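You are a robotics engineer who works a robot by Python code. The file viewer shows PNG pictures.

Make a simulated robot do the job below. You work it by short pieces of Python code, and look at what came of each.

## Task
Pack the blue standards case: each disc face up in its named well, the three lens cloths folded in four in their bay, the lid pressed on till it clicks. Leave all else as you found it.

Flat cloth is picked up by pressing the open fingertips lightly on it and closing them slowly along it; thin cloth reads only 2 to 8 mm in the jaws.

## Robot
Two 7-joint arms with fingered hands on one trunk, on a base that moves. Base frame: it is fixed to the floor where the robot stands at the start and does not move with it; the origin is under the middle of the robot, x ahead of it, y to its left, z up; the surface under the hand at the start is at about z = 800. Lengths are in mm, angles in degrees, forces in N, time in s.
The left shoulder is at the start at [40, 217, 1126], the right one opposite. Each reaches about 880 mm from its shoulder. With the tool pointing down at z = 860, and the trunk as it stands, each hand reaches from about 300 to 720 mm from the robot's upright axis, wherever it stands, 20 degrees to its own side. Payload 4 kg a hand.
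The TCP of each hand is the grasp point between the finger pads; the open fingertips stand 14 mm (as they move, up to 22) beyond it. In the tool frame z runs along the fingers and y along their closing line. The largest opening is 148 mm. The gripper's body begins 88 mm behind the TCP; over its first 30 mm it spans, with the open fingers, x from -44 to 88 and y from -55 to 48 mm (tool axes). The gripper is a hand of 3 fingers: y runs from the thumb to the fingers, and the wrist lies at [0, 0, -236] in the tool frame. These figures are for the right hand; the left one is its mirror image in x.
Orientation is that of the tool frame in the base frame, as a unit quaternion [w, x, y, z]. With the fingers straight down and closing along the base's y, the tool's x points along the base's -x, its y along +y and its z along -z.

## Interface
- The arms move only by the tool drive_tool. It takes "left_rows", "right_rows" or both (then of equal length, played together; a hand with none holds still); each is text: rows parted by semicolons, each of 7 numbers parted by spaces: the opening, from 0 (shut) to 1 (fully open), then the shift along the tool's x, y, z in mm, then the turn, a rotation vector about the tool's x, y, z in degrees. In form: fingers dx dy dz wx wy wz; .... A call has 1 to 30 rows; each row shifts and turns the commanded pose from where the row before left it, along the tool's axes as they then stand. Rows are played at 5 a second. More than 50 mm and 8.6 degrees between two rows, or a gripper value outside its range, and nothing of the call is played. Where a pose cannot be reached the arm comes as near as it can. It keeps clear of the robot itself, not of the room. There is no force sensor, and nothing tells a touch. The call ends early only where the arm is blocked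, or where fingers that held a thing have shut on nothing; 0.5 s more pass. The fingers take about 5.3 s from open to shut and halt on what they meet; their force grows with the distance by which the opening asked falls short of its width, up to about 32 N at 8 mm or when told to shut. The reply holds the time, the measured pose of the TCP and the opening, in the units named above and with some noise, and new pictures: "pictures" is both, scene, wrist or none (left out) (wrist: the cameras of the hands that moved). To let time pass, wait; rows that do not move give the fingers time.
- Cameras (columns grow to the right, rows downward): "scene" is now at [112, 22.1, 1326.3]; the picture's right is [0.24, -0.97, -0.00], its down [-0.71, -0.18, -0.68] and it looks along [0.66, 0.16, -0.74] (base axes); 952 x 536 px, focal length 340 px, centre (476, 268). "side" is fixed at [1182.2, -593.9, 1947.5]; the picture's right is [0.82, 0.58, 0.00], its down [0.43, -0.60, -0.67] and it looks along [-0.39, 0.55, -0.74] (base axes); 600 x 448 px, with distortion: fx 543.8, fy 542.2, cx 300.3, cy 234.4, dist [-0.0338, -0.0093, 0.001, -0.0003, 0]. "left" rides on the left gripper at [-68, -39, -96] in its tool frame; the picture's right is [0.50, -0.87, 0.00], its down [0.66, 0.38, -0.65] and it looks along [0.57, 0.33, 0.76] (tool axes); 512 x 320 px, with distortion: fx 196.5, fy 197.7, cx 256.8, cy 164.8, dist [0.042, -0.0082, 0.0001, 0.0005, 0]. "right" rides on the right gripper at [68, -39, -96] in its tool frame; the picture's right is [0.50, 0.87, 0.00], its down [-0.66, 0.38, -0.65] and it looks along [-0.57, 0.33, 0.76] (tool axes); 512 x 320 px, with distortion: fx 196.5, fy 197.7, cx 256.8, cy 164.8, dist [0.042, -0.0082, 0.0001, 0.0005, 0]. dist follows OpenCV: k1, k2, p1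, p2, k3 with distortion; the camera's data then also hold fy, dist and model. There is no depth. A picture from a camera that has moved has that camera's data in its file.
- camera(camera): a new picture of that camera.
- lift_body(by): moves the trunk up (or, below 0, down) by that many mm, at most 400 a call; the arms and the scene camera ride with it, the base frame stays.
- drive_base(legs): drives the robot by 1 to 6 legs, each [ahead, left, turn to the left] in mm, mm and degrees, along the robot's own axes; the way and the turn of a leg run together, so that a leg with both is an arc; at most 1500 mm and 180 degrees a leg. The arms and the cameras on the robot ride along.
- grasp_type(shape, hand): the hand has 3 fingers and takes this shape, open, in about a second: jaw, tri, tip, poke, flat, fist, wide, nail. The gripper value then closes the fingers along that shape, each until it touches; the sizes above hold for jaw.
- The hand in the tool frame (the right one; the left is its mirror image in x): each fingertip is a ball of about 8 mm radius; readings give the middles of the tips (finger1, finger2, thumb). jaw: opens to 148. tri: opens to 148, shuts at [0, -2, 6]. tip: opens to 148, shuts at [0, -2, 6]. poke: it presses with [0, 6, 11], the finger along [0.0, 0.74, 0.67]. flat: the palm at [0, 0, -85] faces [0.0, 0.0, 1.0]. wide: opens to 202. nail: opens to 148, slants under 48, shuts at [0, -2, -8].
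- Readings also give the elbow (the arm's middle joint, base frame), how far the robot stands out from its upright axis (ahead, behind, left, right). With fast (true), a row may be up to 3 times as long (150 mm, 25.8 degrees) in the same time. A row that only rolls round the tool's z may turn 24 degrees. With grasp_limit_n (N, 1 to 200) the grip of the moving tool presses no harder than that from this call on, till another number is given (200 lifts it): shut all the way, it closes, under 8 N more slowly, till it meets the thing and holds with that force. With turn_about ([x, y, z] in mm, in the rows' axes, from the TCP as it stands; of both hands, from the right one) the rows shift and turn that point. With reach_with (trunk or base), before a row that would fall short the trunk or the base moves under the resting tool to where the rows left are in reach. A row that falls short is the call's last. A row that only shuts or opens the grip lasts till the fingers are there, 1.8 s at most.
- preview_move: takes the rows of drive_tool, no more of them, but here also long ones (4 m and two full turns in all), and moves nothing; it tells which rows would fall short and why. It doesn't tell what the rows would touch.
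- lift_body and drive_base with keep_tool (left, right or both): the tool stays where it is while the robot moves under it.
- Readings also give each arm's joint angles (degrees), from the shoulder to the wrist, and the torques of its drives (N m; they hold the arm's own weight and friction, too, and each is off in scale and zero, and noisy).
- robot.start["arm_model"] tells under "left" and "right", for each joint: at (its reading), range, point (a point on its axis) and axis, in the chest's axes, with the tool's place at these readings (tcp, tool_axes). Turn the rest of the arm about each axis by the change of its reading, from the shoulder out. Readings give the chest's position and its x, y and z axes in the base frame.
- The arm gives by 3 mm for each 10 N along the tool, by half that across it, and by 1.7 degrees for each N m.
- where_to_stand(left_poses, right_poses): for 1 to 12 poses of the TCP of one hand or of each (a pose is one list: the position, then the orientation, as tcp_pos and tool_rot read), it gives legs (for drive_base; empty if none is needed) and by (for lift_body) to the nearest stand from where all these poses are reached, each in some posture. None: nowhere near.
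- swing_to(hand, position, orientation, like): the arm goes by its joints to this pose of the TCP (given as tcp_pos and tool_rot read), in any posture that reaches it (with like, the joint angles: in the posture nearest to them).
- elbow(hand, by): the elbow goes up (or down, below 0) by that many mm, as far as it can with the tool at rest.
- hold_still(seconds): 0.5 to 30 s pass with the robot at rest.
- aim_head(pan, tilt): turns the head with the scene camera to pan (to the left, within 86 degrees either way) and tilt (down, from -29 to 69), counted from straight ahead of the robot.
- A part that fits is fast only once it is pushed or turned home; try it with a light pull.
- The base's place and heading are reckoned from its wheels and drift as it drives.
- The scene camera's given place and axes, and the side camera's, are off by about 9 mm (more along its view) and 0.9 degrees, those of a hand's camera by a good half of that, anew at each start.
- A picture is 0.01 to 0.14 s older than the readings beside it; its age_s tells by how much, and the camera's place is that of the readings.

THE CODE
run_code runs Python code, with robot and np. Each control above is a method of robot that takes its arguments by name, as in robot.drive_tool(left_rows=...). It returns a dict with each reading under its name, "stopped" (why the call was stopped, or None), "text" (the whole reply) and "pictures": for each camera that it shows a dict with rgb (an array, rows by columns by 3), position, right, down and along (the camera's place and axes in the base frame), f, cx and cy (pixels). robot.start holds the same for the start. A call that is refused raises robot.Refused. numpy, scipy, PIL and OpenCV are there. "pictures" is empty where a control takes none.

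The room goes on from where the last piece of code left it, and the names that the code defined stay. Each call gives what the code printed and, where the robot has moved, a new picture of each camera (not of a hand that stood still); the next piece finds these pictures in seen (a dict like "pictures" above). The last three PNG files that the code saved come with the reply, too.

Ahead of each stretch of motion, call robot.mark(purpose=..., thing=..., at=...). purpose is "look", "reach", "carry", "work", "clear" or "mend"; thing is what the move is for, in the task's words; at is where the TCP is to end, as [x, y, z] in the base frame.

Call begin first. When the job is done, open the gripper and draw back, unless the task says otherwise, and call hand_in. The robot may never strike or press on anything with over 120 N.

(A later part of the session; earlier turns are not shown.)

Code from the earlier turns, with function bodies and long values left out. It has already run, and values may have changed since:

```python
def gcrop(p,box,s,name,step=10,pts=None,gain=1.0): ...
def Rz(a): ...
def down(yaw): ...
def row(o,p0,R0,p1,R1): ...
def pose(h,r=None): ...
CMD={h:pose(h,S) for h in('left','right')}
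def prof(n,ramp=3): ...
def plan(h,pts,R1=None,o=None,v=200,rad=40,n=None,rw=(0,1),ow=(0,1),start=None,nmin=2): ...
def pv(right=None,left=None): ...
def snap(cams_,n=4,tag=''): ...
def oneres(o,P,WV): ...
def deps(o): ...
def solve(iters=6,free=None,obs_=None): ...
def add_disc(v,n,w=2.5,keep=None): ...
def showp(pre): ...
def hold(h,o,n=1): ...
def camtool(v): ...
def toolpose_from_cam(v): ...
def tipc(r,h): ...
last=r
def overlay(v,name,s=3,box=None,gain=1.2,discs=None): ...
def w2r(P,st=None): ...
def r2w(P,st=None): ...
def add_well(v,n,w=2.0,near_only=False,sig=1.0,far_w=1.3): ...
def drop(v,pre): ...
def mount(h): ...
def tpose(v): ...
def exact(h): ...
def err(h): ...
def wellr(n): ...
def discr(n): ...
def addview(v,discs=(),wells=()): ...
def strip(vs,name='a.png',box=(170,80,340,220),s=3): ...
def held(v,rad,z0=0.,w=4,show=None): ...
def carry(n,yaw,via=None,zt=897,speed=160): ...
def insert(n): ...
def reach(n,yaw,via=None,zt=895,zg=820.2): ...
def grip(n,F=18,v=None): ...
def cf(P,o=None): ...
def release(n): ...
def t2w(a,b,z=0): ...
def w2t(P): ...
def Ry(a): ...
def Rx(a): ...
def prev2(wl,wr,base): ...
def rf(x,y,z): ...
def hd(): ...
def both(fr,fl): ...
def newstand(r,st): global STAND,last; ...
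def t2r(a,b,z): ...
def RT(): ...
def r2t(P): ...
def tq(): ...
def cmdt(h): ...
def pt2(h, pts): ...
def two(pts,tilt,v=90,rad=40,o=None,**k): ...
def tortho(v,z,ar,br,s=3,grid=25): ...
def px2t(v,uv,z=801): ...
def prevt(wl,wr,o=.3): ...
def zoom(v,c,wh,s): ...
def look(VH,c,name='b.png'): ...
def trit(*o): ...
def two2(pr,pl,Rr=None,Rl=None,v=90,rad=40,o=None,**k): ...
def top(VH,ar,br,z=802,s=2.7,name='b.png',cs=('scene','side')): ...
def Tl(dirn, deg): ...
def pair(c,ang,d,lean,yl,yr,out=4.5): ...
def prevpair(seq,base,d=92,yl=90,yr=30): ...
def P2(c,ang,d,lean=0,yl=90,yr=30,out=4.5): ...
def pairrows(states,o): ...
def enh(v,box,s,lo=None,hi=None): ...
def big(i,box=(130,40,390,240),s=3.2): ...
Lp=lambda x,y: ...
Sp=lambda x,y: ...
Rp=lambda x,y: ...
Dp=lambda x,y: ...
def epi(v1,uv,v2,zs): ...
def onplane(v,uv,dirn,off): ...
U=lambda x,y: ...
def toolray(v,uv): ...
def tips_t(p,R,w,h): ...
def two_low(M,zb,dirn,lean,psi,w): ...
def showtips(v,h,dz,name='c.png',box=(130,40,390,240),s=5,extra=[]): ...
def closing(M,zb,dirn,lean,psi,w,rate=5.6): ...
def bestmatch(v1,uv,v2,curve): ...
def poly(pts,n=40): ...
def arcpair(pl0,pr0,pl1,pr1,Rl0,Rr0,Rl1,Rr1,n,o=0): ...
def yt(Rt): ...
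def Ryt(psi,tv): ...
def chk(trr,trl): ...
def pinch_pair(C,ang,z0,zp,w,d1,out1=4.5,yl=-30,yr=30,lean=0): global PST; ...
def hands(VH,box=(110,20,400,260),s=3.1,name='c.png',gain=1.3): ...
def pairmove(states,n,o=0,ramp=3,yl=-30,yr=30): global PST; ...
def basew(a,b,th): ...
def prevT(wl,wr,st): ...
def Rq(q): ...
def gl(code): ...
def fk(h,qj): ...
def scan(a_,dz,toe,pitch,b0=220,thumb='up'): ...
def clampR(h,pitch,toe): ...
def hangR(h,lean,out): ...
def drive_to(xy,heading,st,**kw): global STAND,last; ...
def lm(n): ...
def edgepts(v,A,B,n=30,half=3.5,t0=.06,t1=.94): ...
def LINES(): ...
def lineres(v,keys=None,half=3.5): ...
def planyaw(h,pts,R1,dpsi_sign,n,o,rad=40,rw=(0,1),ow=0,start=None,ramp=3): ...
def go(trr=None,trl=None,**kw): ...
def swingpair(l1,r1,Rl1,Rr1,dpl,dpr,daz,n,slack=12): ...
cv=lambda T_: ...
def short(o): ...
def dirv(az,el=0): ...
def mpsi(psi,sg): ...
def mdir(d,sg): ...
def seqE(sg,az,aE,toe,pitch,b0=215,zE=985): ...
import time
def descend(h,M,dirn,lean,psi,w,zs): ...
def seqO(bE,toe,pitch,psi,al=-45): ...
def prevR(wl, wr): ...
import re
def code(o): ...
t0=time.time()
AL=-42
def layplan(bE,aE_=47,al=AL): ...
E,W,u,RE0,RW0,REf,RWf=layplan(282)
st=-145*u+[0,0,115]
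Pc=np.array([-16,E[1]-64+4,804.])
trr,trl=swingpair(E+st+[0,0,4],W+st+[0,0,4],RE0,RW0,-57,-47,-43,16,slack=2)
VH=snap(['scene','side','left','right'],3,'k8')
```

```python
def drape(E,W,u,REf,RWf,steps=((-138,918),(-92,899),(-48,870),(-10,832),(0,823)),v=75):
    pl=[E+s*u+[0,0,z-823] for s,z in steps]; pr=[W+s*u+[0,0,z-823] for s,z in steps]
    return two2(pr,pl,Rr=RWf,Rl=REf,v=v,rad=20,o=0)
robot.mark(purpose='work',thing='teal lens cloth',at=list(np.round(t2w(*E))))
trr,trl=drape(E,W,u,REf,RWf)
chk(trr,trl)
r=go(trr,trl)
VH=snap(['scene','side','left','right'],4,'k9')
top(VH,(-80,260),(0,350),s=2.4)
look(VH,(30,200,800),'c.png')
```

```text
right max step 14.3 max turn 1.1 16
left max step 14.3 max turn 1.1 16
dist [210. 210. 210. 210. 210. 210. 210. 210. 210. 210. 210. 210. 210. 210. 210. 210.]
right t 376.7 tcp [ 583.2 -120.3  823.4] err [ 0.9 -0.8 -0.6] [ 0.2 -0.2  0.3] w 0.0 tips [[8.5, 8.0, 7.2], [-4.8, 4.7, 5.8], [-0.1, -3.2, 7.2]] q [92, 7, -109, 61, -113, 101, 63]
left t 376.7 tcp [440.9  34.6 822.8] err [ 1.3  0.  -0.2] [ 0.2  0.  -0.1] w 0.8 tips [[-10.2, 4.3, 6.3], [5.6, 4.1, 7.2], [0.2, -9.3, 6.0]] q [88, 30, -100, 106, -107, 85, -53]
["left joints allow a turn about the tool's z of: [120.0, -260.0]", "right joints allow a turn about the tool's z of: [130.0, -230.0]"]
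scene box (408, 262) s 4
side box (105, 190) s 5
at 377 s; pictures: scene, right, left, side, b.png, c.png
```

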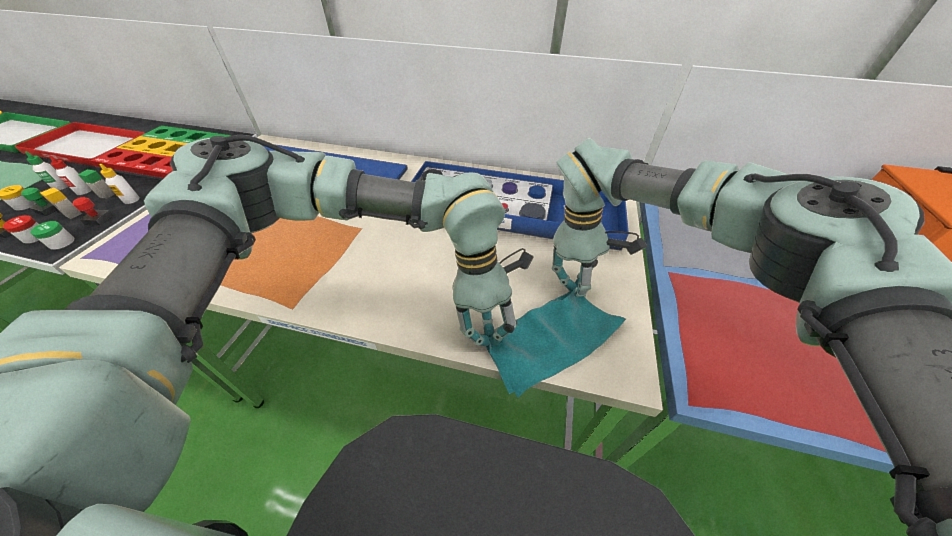

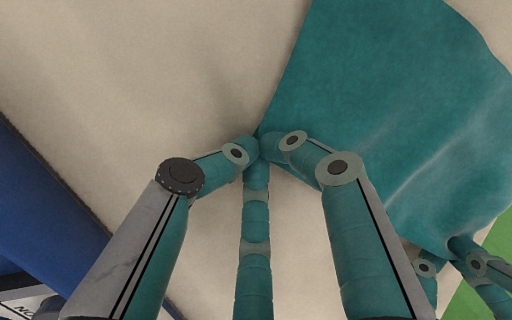

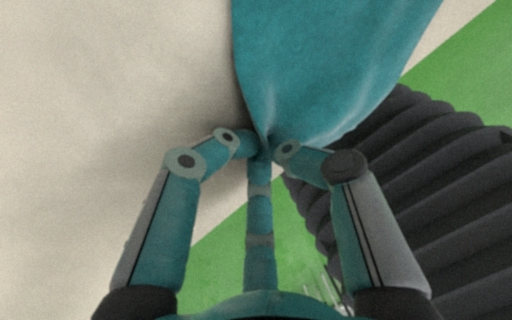

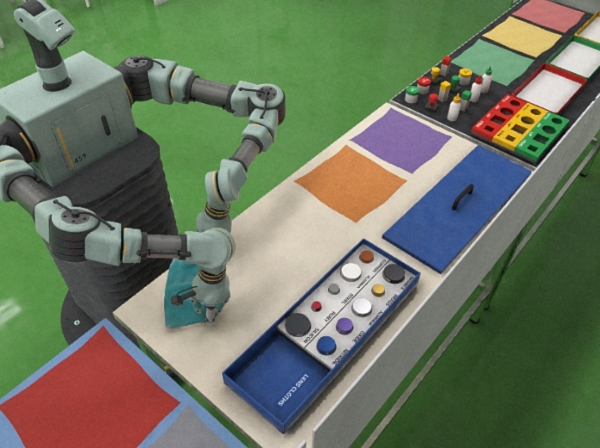

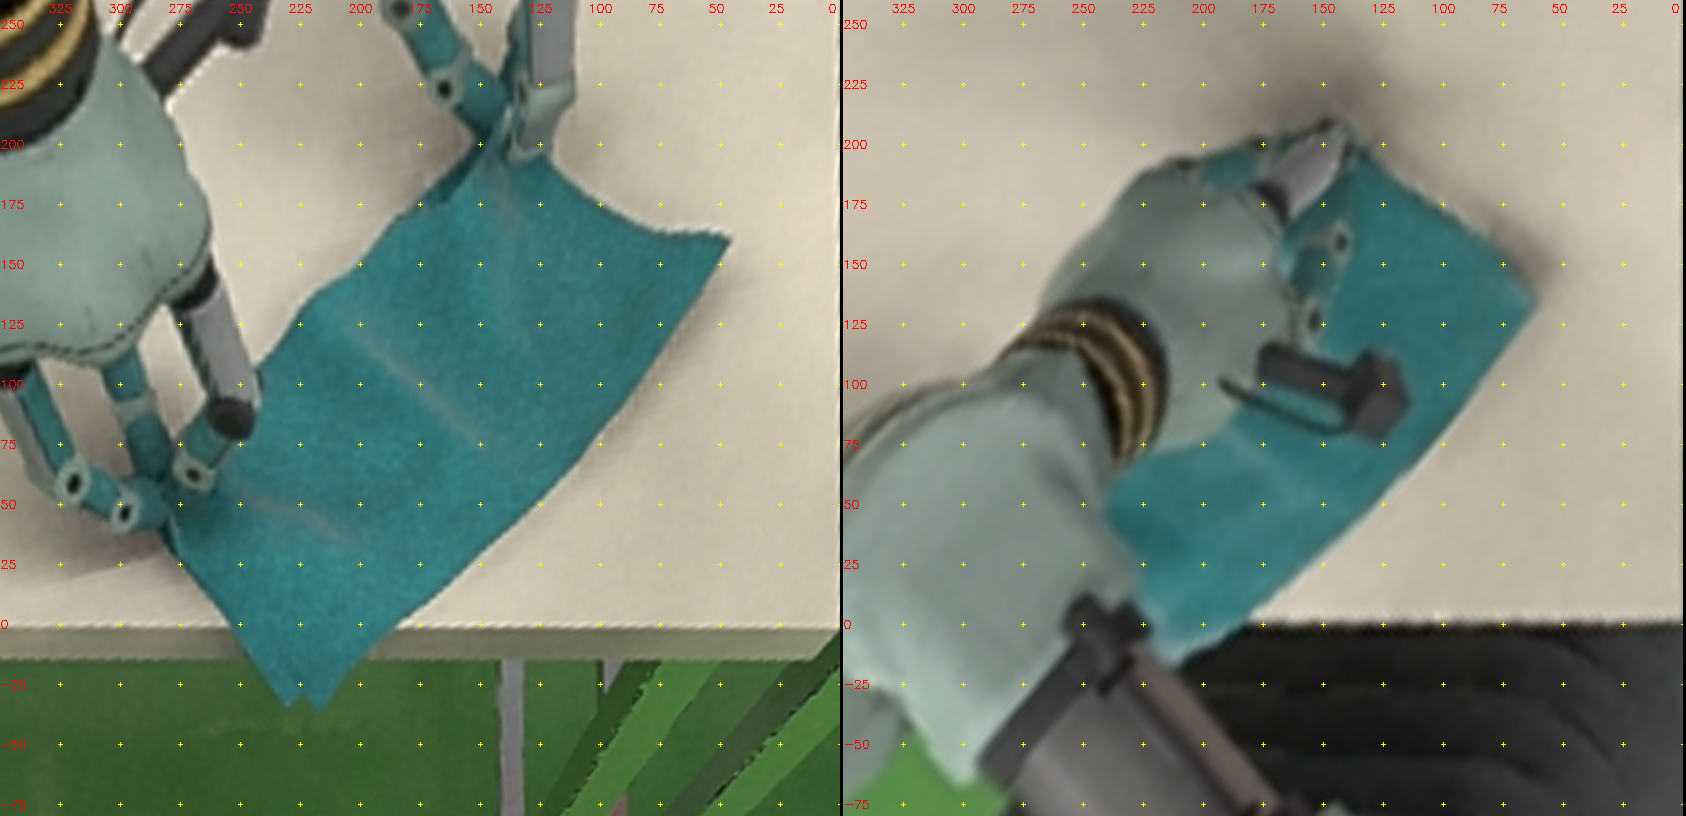

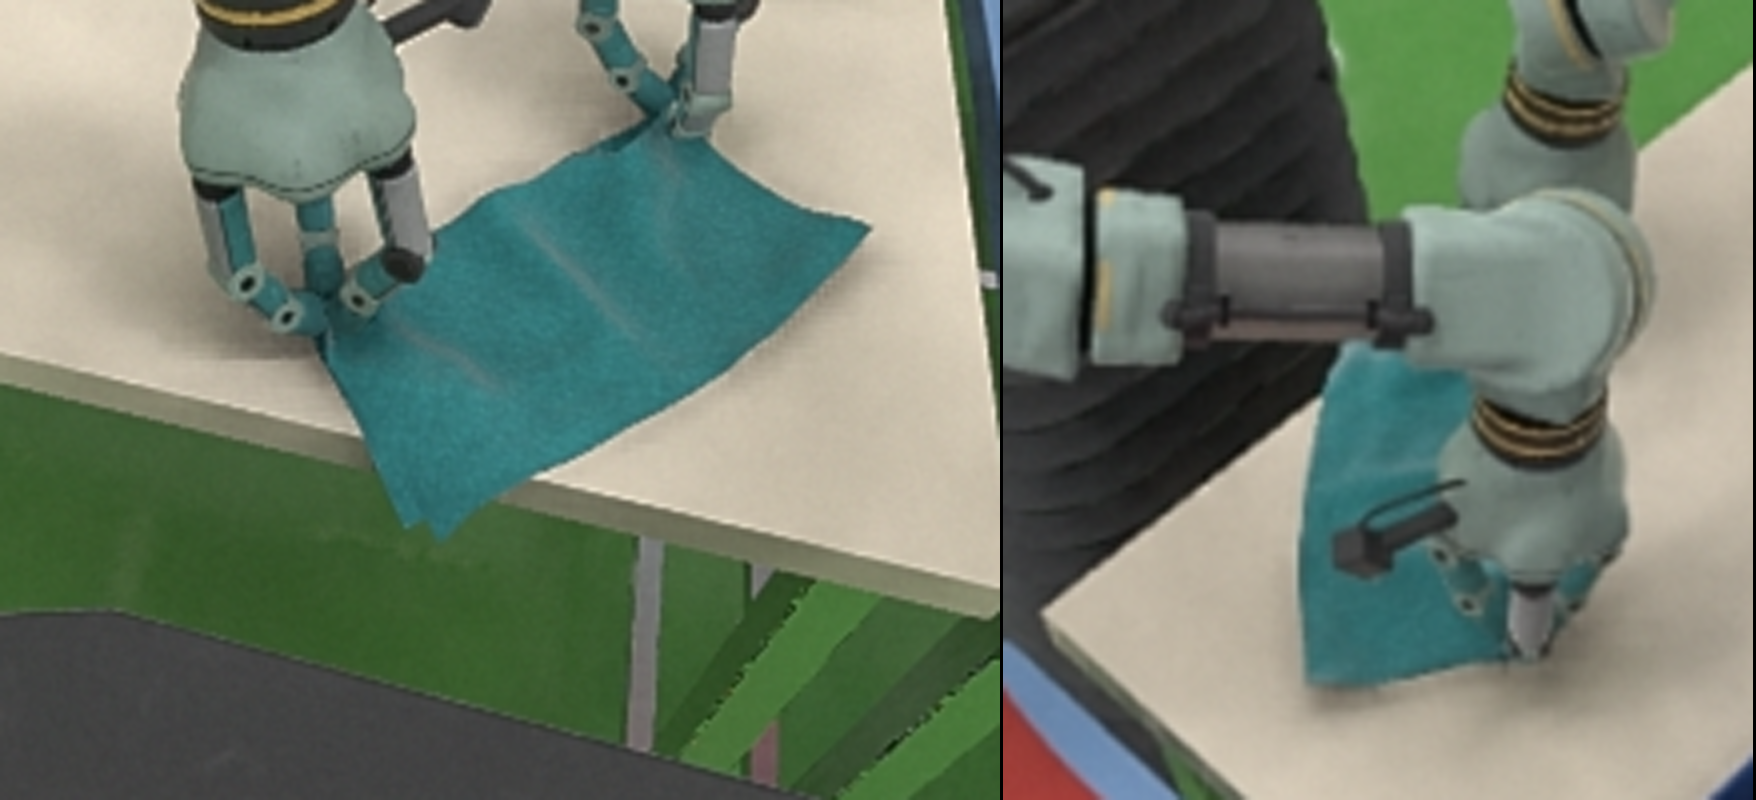

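```python
from scipy.interpolate import PchipInterpolator
def wayplan(h,wps,n,o,ramp=3,start=None,wr=1.1):
    """wps: list of (table pos, yaw, (tilt dirn, tilt deg)); yaw is unwrapped from the present one"""
    p0,R0=start or CMD[h]; ps0,t0=yt(RT().T@R0); ps0+=360*np.round((wps[0][1]-ps0)/360)
    V=[np.r_[r2t(p0),ps0,t0]]+[np.r_[p,ps,dg*np.cos(np.radians(d)),dg*np.sin(np.radians(d))] for p,ps,(d,dg) in wps]
    V=np.array(V,float); s=np.r_[0,np.cumsum(np.linalg.norm(np.diff(V,axis=0)*[1,1,1,wr,wr,wr],axis=1))]
    f=PchipInterpolator(s,V); out=[]
    for i,t in enumerate(prof(n,ramp)):
        x=f(min(t,1)*s[-1]); out.append((o[min(i,len(o)-1)] if hasattr(o,'__len__') else o,t2r(*x[:3]),RT()@Ryt(x[3],x[4:])))
    return out
TOE,PIT=50,12
Rc=Rz(TOE)@Tl(180,90-PIT)@down(150); print(yt(Rc))
Pc=np.array([-16,219,804.]); pre=Pc-52*Rc[:,2]
robot.mark(purpose='reach',thing='teal lens cloth',at=list(np.round(t2w(*Pc))))
w0=cmdt('right')
trr=[(30/148,t2r(*(w0+[0,0,dz])),CMD['right'][1]) for dz in(0,1,3,8)]
trr+=wayplan('right',[(w0+[-3,-12,55],55,(200,8)),((125,70,890),140,(230,33)),((15,85,872),195,(230,58)),((-48,135,845),200,(230,72)),(pre,200,(230,78))],19,50/148,start=trr[-1][1:])
chk(trr,None)
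r=go(trr,None,fast=True)
VH=snap(['scene','side','left','right'],4,'k10')
top(VH,(-80,260),(0,350),s=2.4)
gcrop(VH['right'],(130,40,390,240),5,'c.png',gain=1.3)
```

```text
(np.float64(-160.0), array([-50.1, -59.8]))
right max step 30.8 max turn 21.3 23
NOT PLAYED: right hand would fall short: row 17, 18, 19, 20, 21 (row 17: joint 4, 5 at its end (1 is at the shoulder); short by 7.0 mm and 2.0 degrees; another posture of the arm reaches the last pose; with reach_with the robot looks for a place from which the rows are in reach)
at 377 s; pictures: scene, side, b.png, c.png
```

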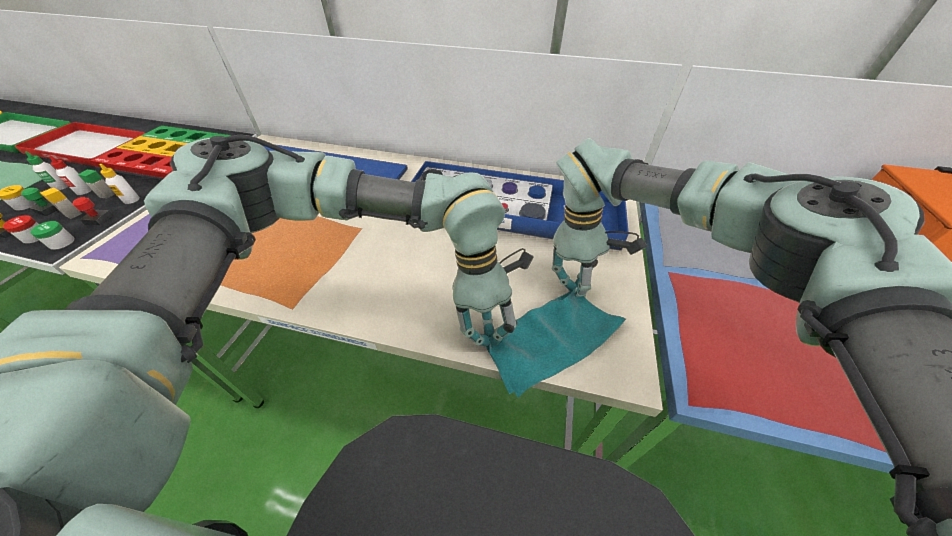

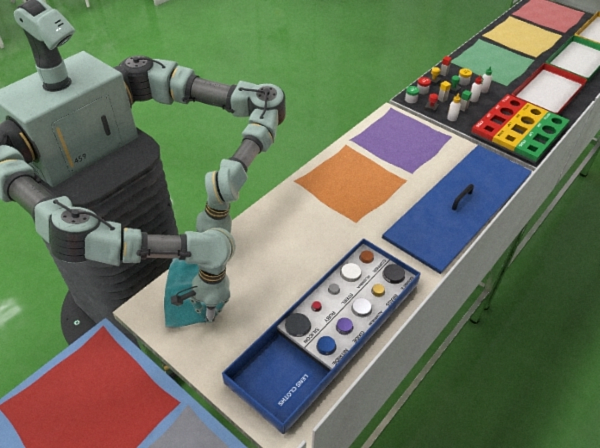

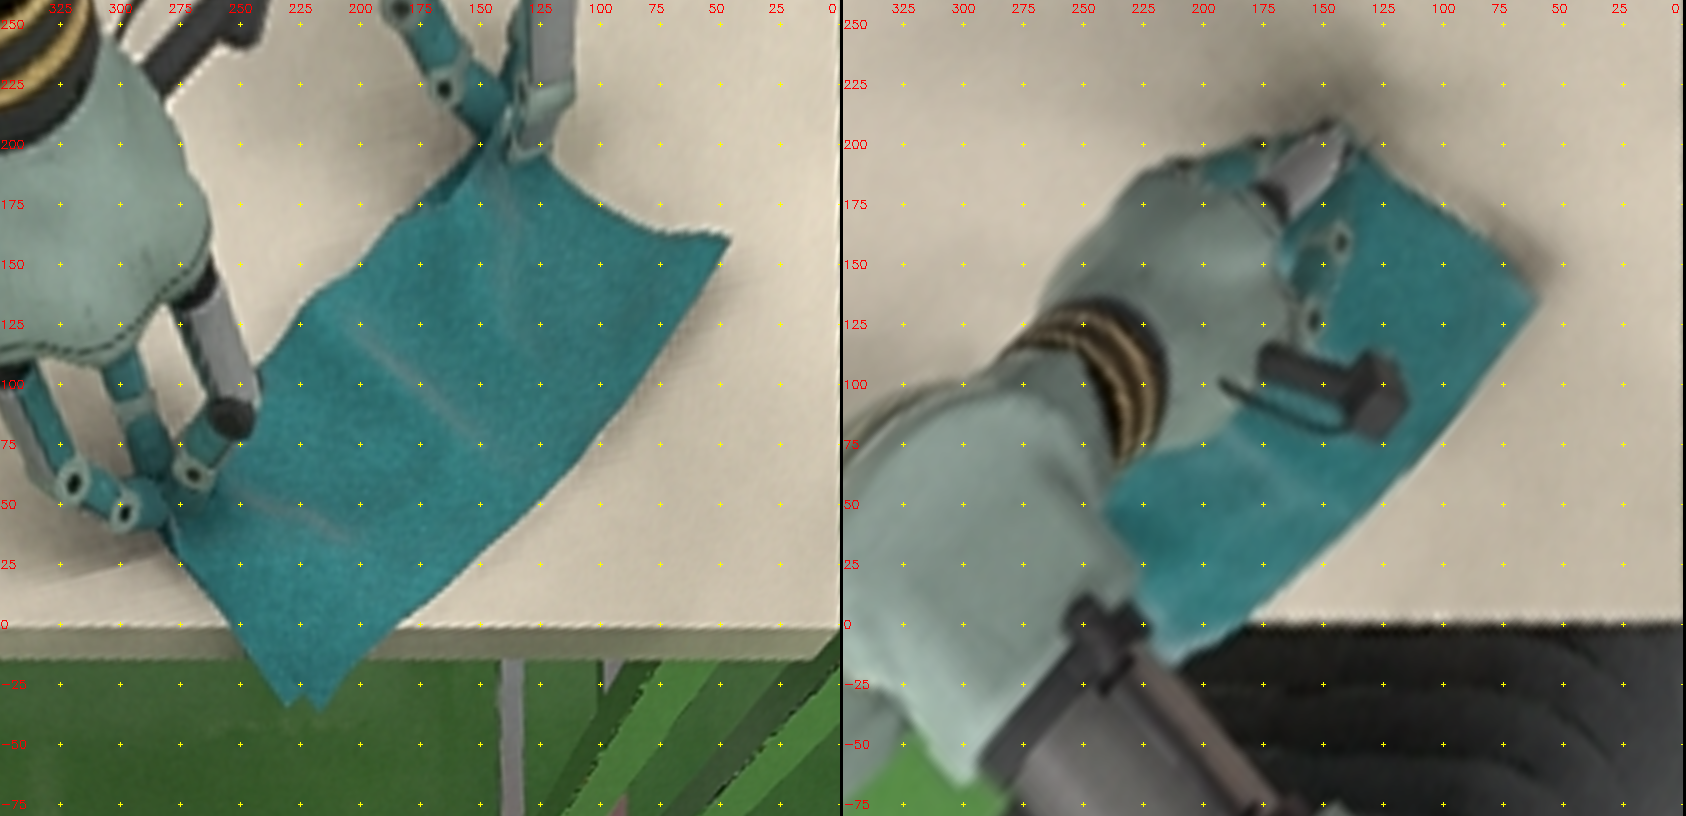

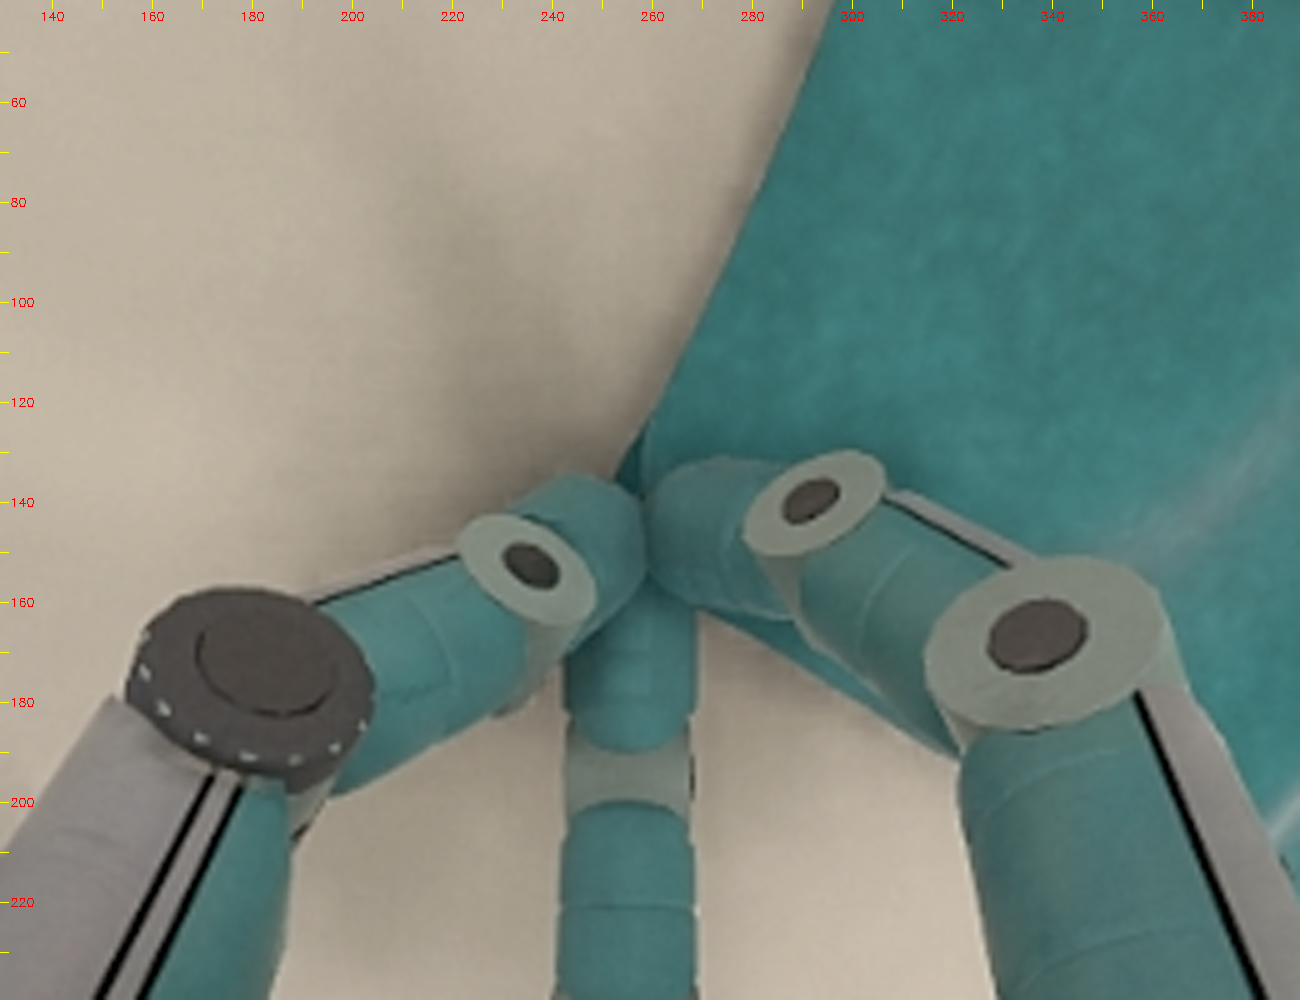

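```python
TOE=57
Rc=Rz(TOE)@Tl(180,90-PIT)@down(150)
Pc=np.array([-16,219,804.]); pre=Pc-52*Rc[:,2]
robot.mark(purpose='reach',thing='teal lens cloth',at=list(np.round(t2w(*Pc))))
w0=cmdt('right')
trr=[(30/148,t2r(*(w0+[0,0,dz])),CMD['right'][1]) for dz in(0,1,3,8)]
trr+=wayplan('right',[(w0+[-3,-12,55],55,(250,8)),((125,85,885),140,(258,36)),((15,100,868),198,(256,62)),((-42,140,842),205,(248,75)),(pre,150+TOE,(180+TOE,78))],21,50/148,start=trr[-1][1:])
chk(trr,None)
r=go(trr,None,fast=True)
if r:
    VH=snap(['scene','side','left','right'],4,'k10')
    top(VH,(-80,260),(0,350),s=2.4)
    gcrop(VH['right'],(130,40,390,240),5,'c.png',gain=1.3)
```

```text
right max step 26.5 max turn 19.6 25
right t 383.7 tcp [340.6 -62.8 813.9] err [ 0.9 -0.4 -0.9] [ 0.3 -0.1  0.3] w 49.0 tips [[29.5, 16.5, 5.5], [-28.8, 16.2, 6.5], [-0.3, -33.3, 6.0]] q [-4, 44, -40, 135, -154, 24, -70]
["right joints allow a turn about the tool's z of: [200.0, -100.0]"]
at 384 s; pictures: scene, right, side, b.png, c.png
```

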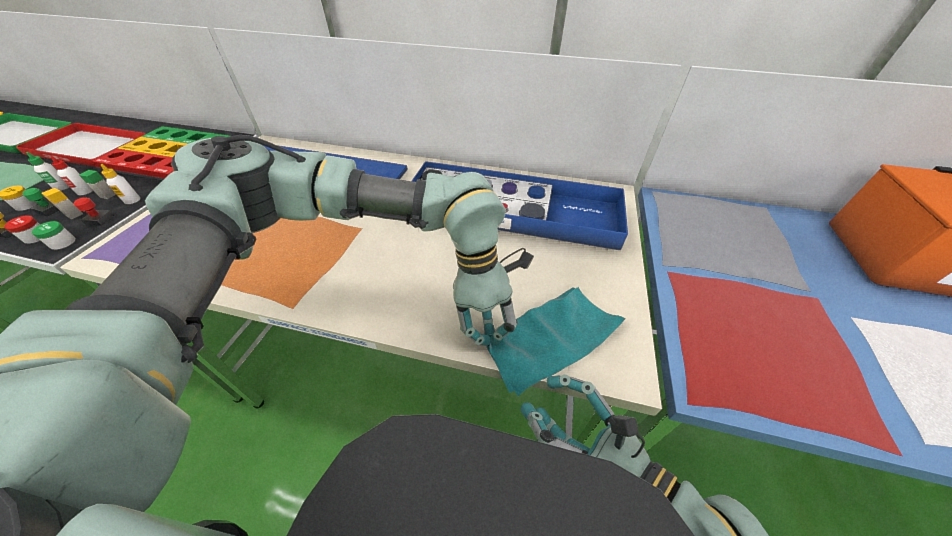

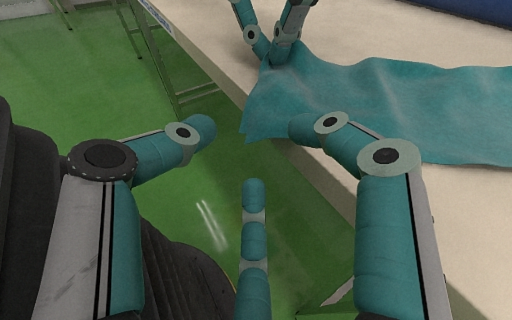

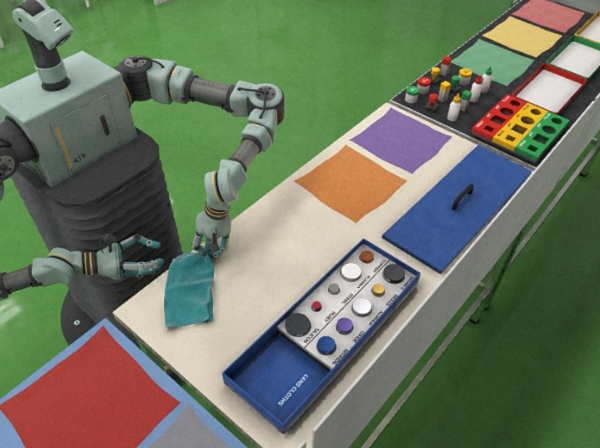

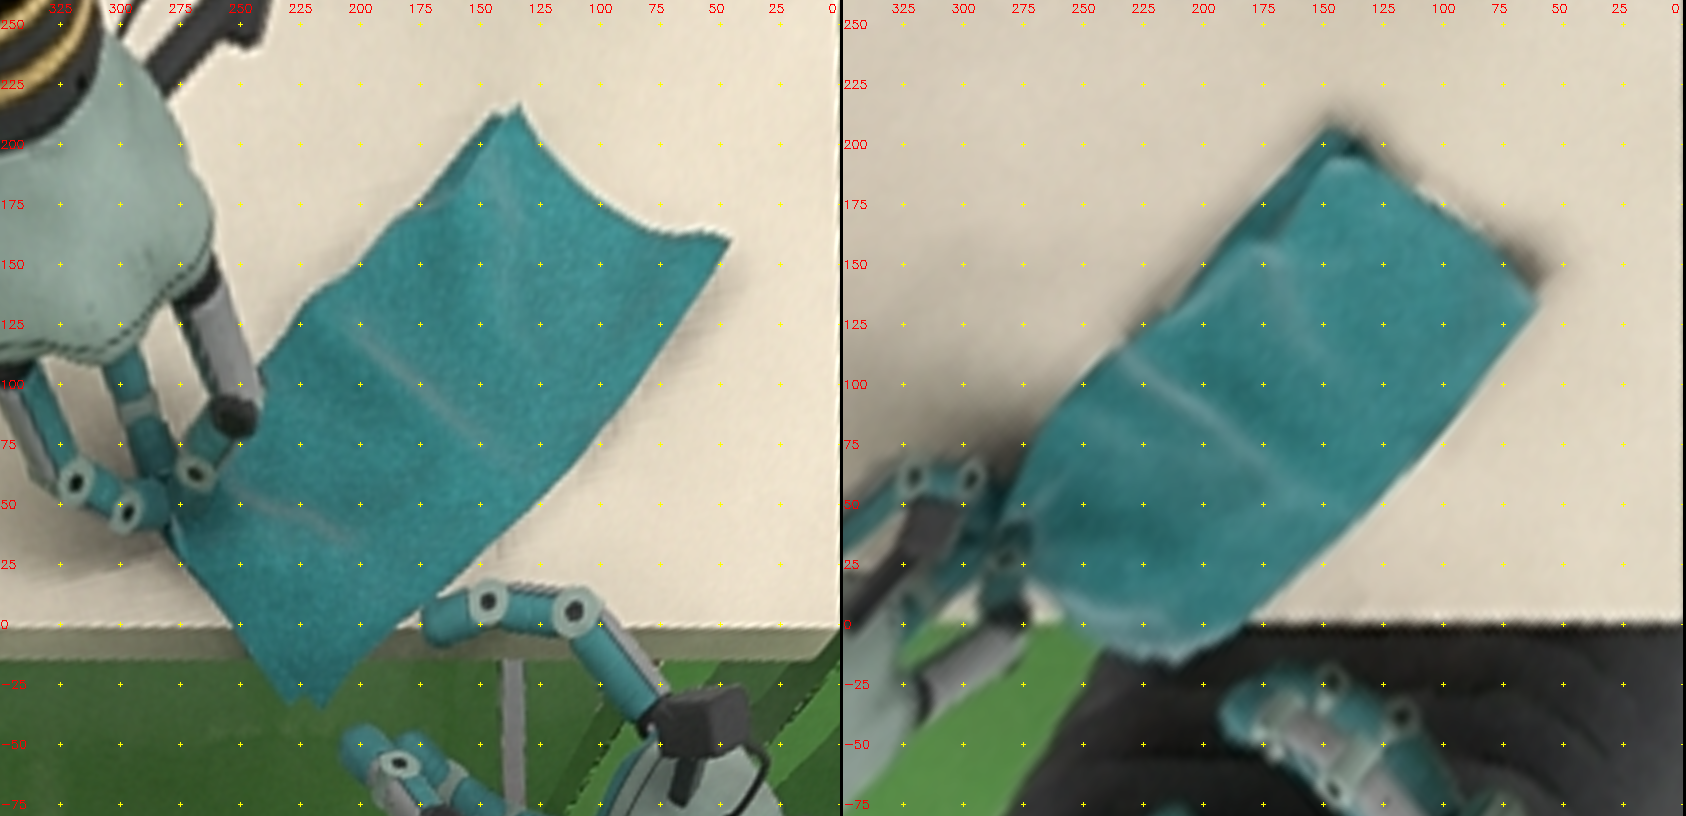

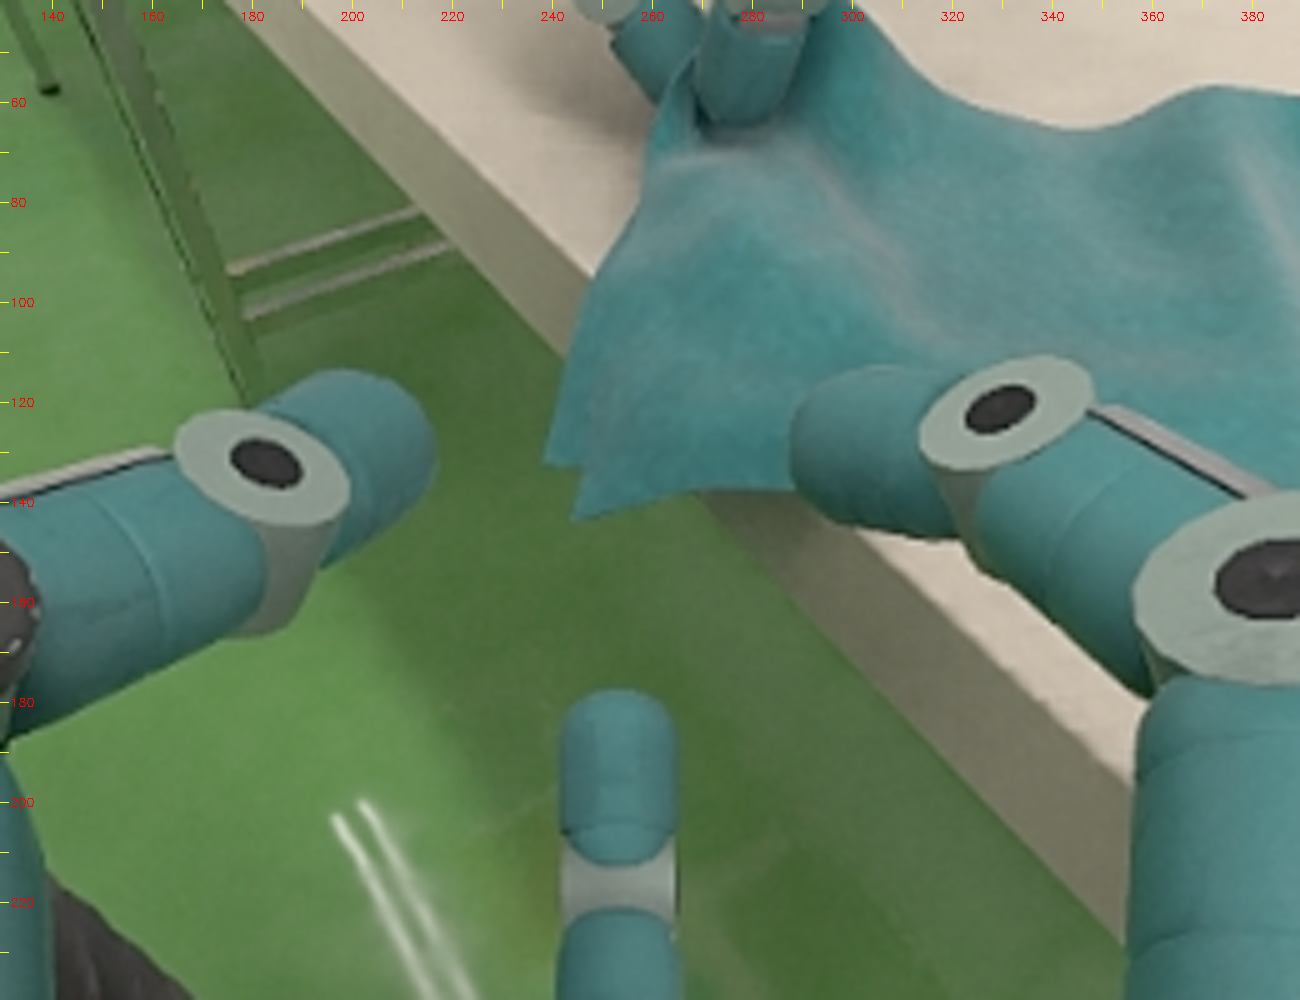

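```python
print(trit((VH['right'],(244.3,143.3)),(VH['scene'],(518.3,396.8))))
print(trit((VH['right'],(238.7,132)),(VH['scene'],(509.3,393.5))))
# table's top front edge in the hand camera, as a check
for uv in((180,40),(247,95),(300,146),(352,193)): print(px2t(VH['right'],uv,799.5))
print(cmdt('right'),err('right'))
for w in(50,0):
    print(np.round(tips_t(Pc,Rc,w,'right'),1).tolist())
```

```text
(array([-28.9, 214.3, 787.6]), np.float64(1.5))
(array([-26.3, 229.3, 786.9]), np.float64(1.8))
[[ -8.5 409.2]]
[[  1.9 257.3]]
[[  1.3 179.4]]
[[  2.2 131.3]]
[-43.7 176.3 814.8] [1.4 0.8 0.1]
[[13.0, 211.2, 818.9], [-16.5, 218.2, 770.5], [-34.9, 242.4, 818.9]]
[[-6.5, 220.8, 806.7], [-13.7, 222.5, 794.9], [-18.2, 228.4, 806.7]]
at 384 s; pictures: none, as the robot has not moved
```

```python
Pc=np.array([-15,220.5,804.])
robot.mark(purpose='reach',thing='teal lens cloth',at=list(np.round(t2w(*Pc))))
trr=plan('right',[t2r(*Pc)],RT()@Rc,v=70,o=50/148)
trr+=[(0,t2r(*(Pc+[0,0,4.5*min((i+1)/8,1)])),RT()@Rc) for i in range(11)]
r=go(trr,None,grasp_limit_n=14)
VH=snap(['scene','side','left','right'],4,'k11')
look(VH,(0,220,800))
gcrop(VH['right'],(130,40,390,240),5,'c.png',gain=1.3)
```

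```text
right t 389.5 tcp [372.9 -20.5 808.1] err [ 0.6  0.5 -0.4] [ 0.3 -0.1  0.3] w 0.0 tips [[6.2, 2.8, 7.7], [-10.0, 6.0, 7.5], [0.1, -5.5, 6.8]] q [-1, 31, -38, 131, -151, 35, -82]
["right joints allow a turn about the tool's z of: [120.0, -110.0]"]
scene box (393, 275) s 4
side box (103, 180) s 5
at 390 s; pictures: scene, right, side, b.png, c.png
```

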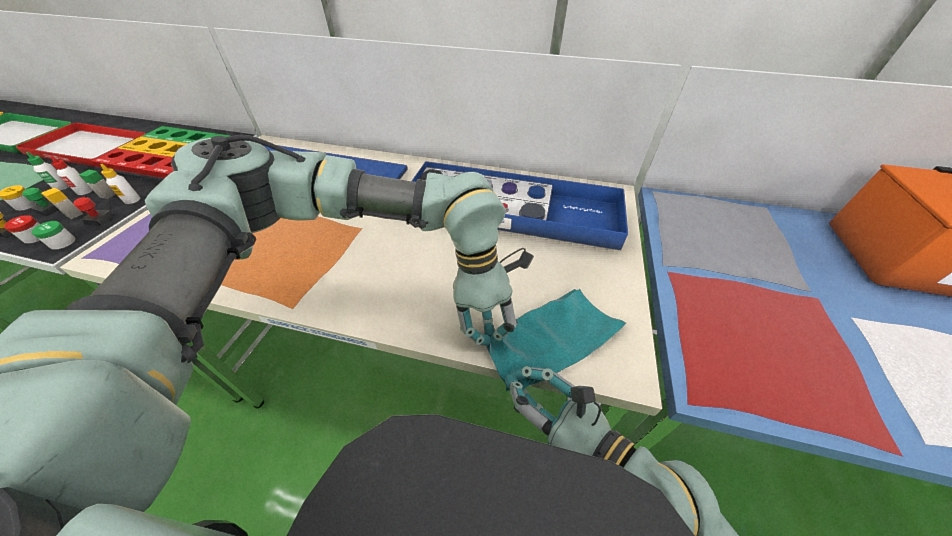

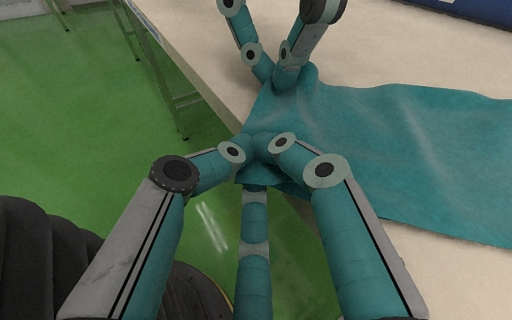

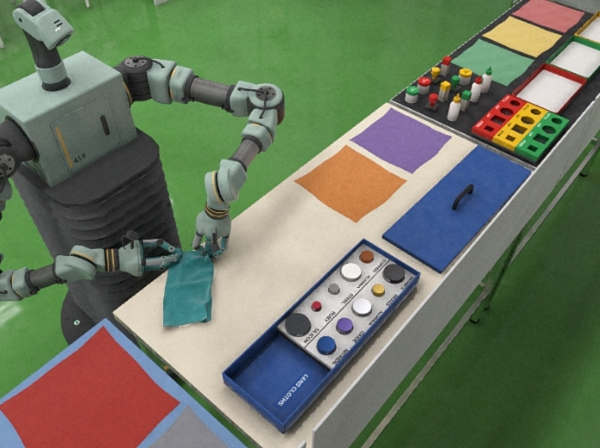

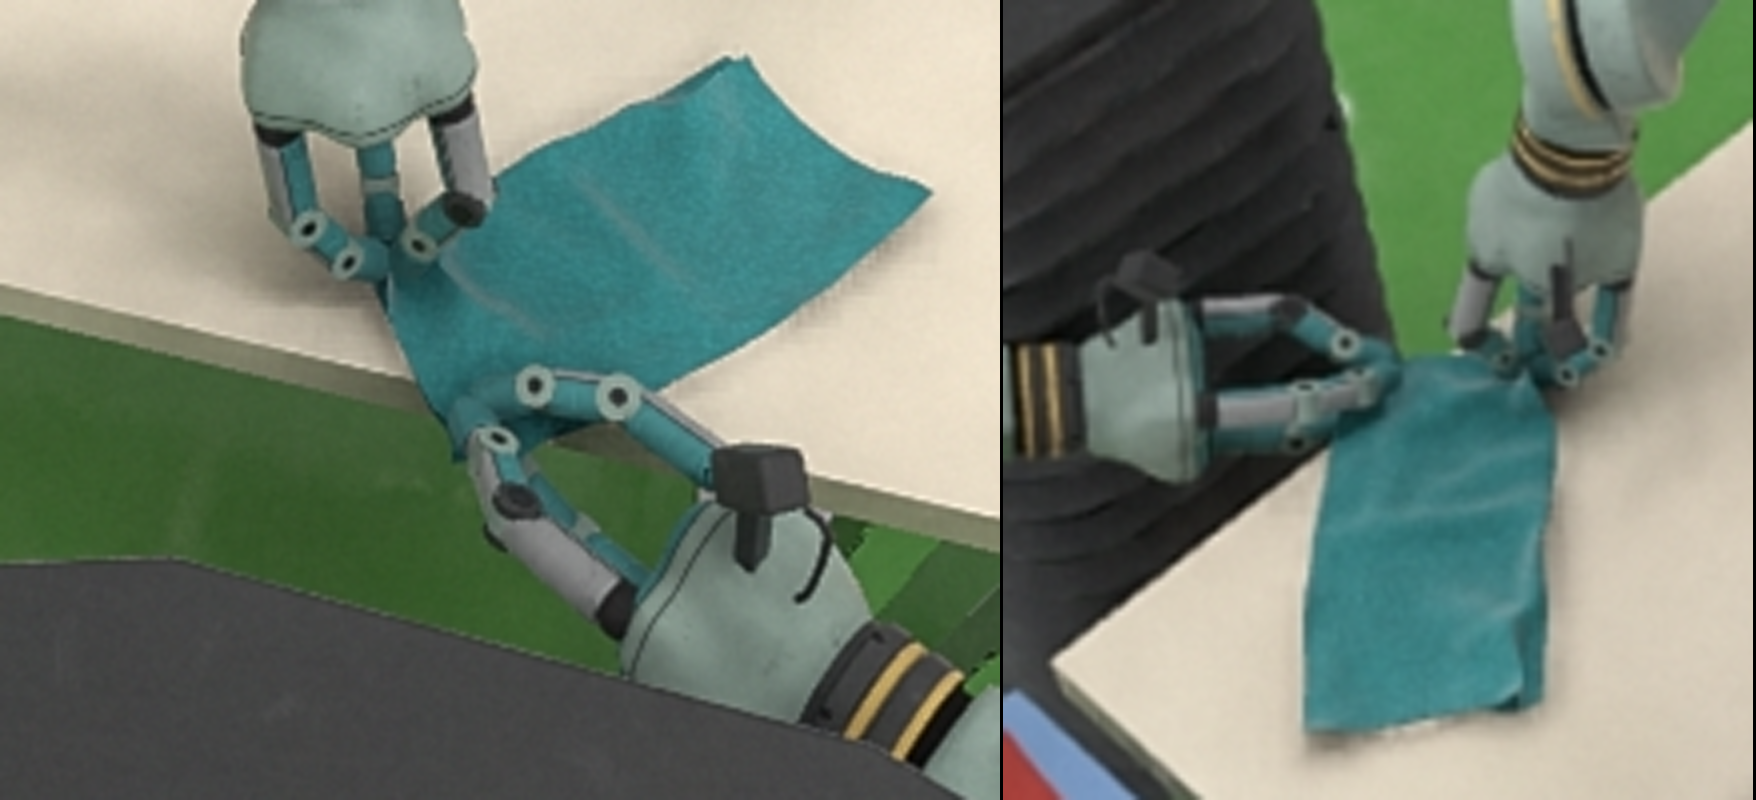

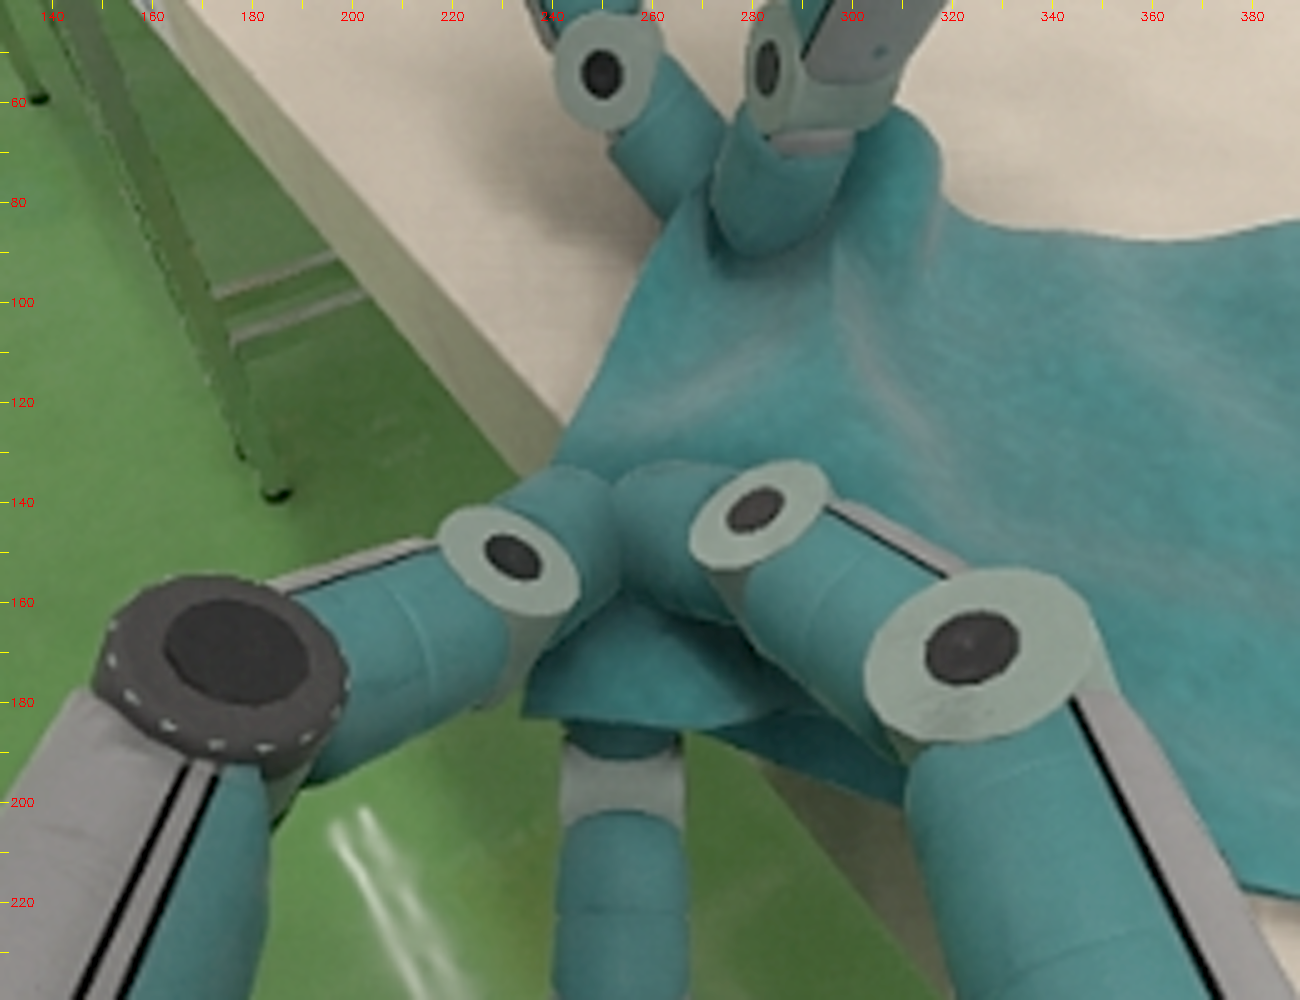

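```python
def tv2(lean,out,side,az=0):
    v=Rz(az)[:2,:2]@np.array([-lean,out*side]); return (np.degrees(np.arctan2(v[1],v[0])),np.hypot(*v))
def Rhand(psi,td): return Tl(*td)@down(psi)
def hangpair(c,az,d,lean,outl,outr,pl=120,pr=150):
    u=dirv(90+az); c=np.array(c,float)
    return (c+u*d/2,pl+az,tv2(lean,outl,1,az)),(c-u*d/2,pr+az,tv2(lean,outr,-1,az))
cv=lambda w:(w[0],Rhand(w[1],w[2]))
L1,R1_=hangpair((161,211,1078),6,91,0,28,32)
def mid(c,azs,d,dz):
    u=dirv(azs); c=np.array(c,float); return c+u*d/2+[0,0,dz/2],c-u*d/2-[0,0,dz/2]
m1=mid((38,243,868),48,87,10); m2=mid((95,222,965),70,89,3)
WL=[(m1[0],0,(55,18)),(m2[0],60,(75,24)),L1]
WR=[(m1[1],200,(245,68)),(m2[1],180,(258,50)),R1_]
print(code(prevT([cv(w) for w in WL],[cv(w) for w in WR],(-386,215,0))))
trl=wayplan('left',WL,22,0); trr=wayplan('right',WR,22,0); chk(trr,trl); print(pv(trr,trl))
```

```text
ok
right max step 17.2 max turn 5.0 22
left max step 15.8 max turn 9.0 22
dist [89. 89. 89. 89. 88. 88. 88. 88. 89. 89. 89. 89. 89. 89. 89. 89. 89. 90. 90. 91. 91. 91.]
every row is in reach
at 393 s; pictures: scene, side
```

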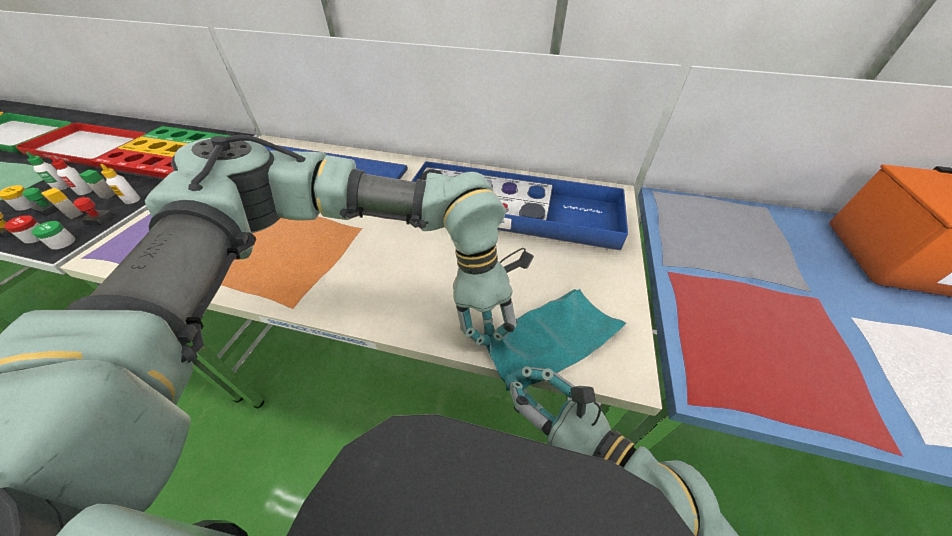

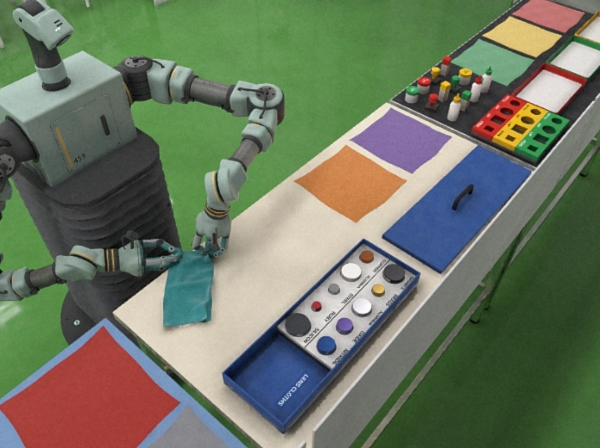

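```python
robot.mark(purpose='carry',thing='teal lens cloth',at=list(np.round(t2w(*L1[0]))))
TRL,TRR=trl,trr
r=go(TRR[:8],TRL[:8],fast=True)
VH=snap(['scene','side','left','right'],4,'k12')
look(VH,(50,220,850))
hands(VH)
```

```text
right t 395.1 tcp [422.5 -48.5 906.4] err [ 0.8  0.2 -0.1] [ 0.1 -0.1  0.3] w 0.0 tips [[6.2, 2.8, 7.7], [-8.8, 6.7, 8.6], [0.2, -5.8, 7.0]] q [31, 33, -33, 133, -137, 80, -60]
left t 395.1 tcp [479.2  17.6 915.3] err [ 1.3 -1.1 -0.3] [ 0.  -0.1 -0.1] w 0.8 tips [[-10.2, 4.3, 6.3], [5.6, 4.1, 7.2], [0.2, -9.3, 6.0]] q [93, 31, -91, 99, -99, 91, -28]
["left joints allow a turn about the tool's z of: [140.0, -230.0]", "right joints allow a turn about the tool's z of: [270.0, -190.0]"]
scene box (401, 233) s 4
side box (113, 178) s 5
at 396 s; pictures: scene, right, left, side, b.png, c.png
```

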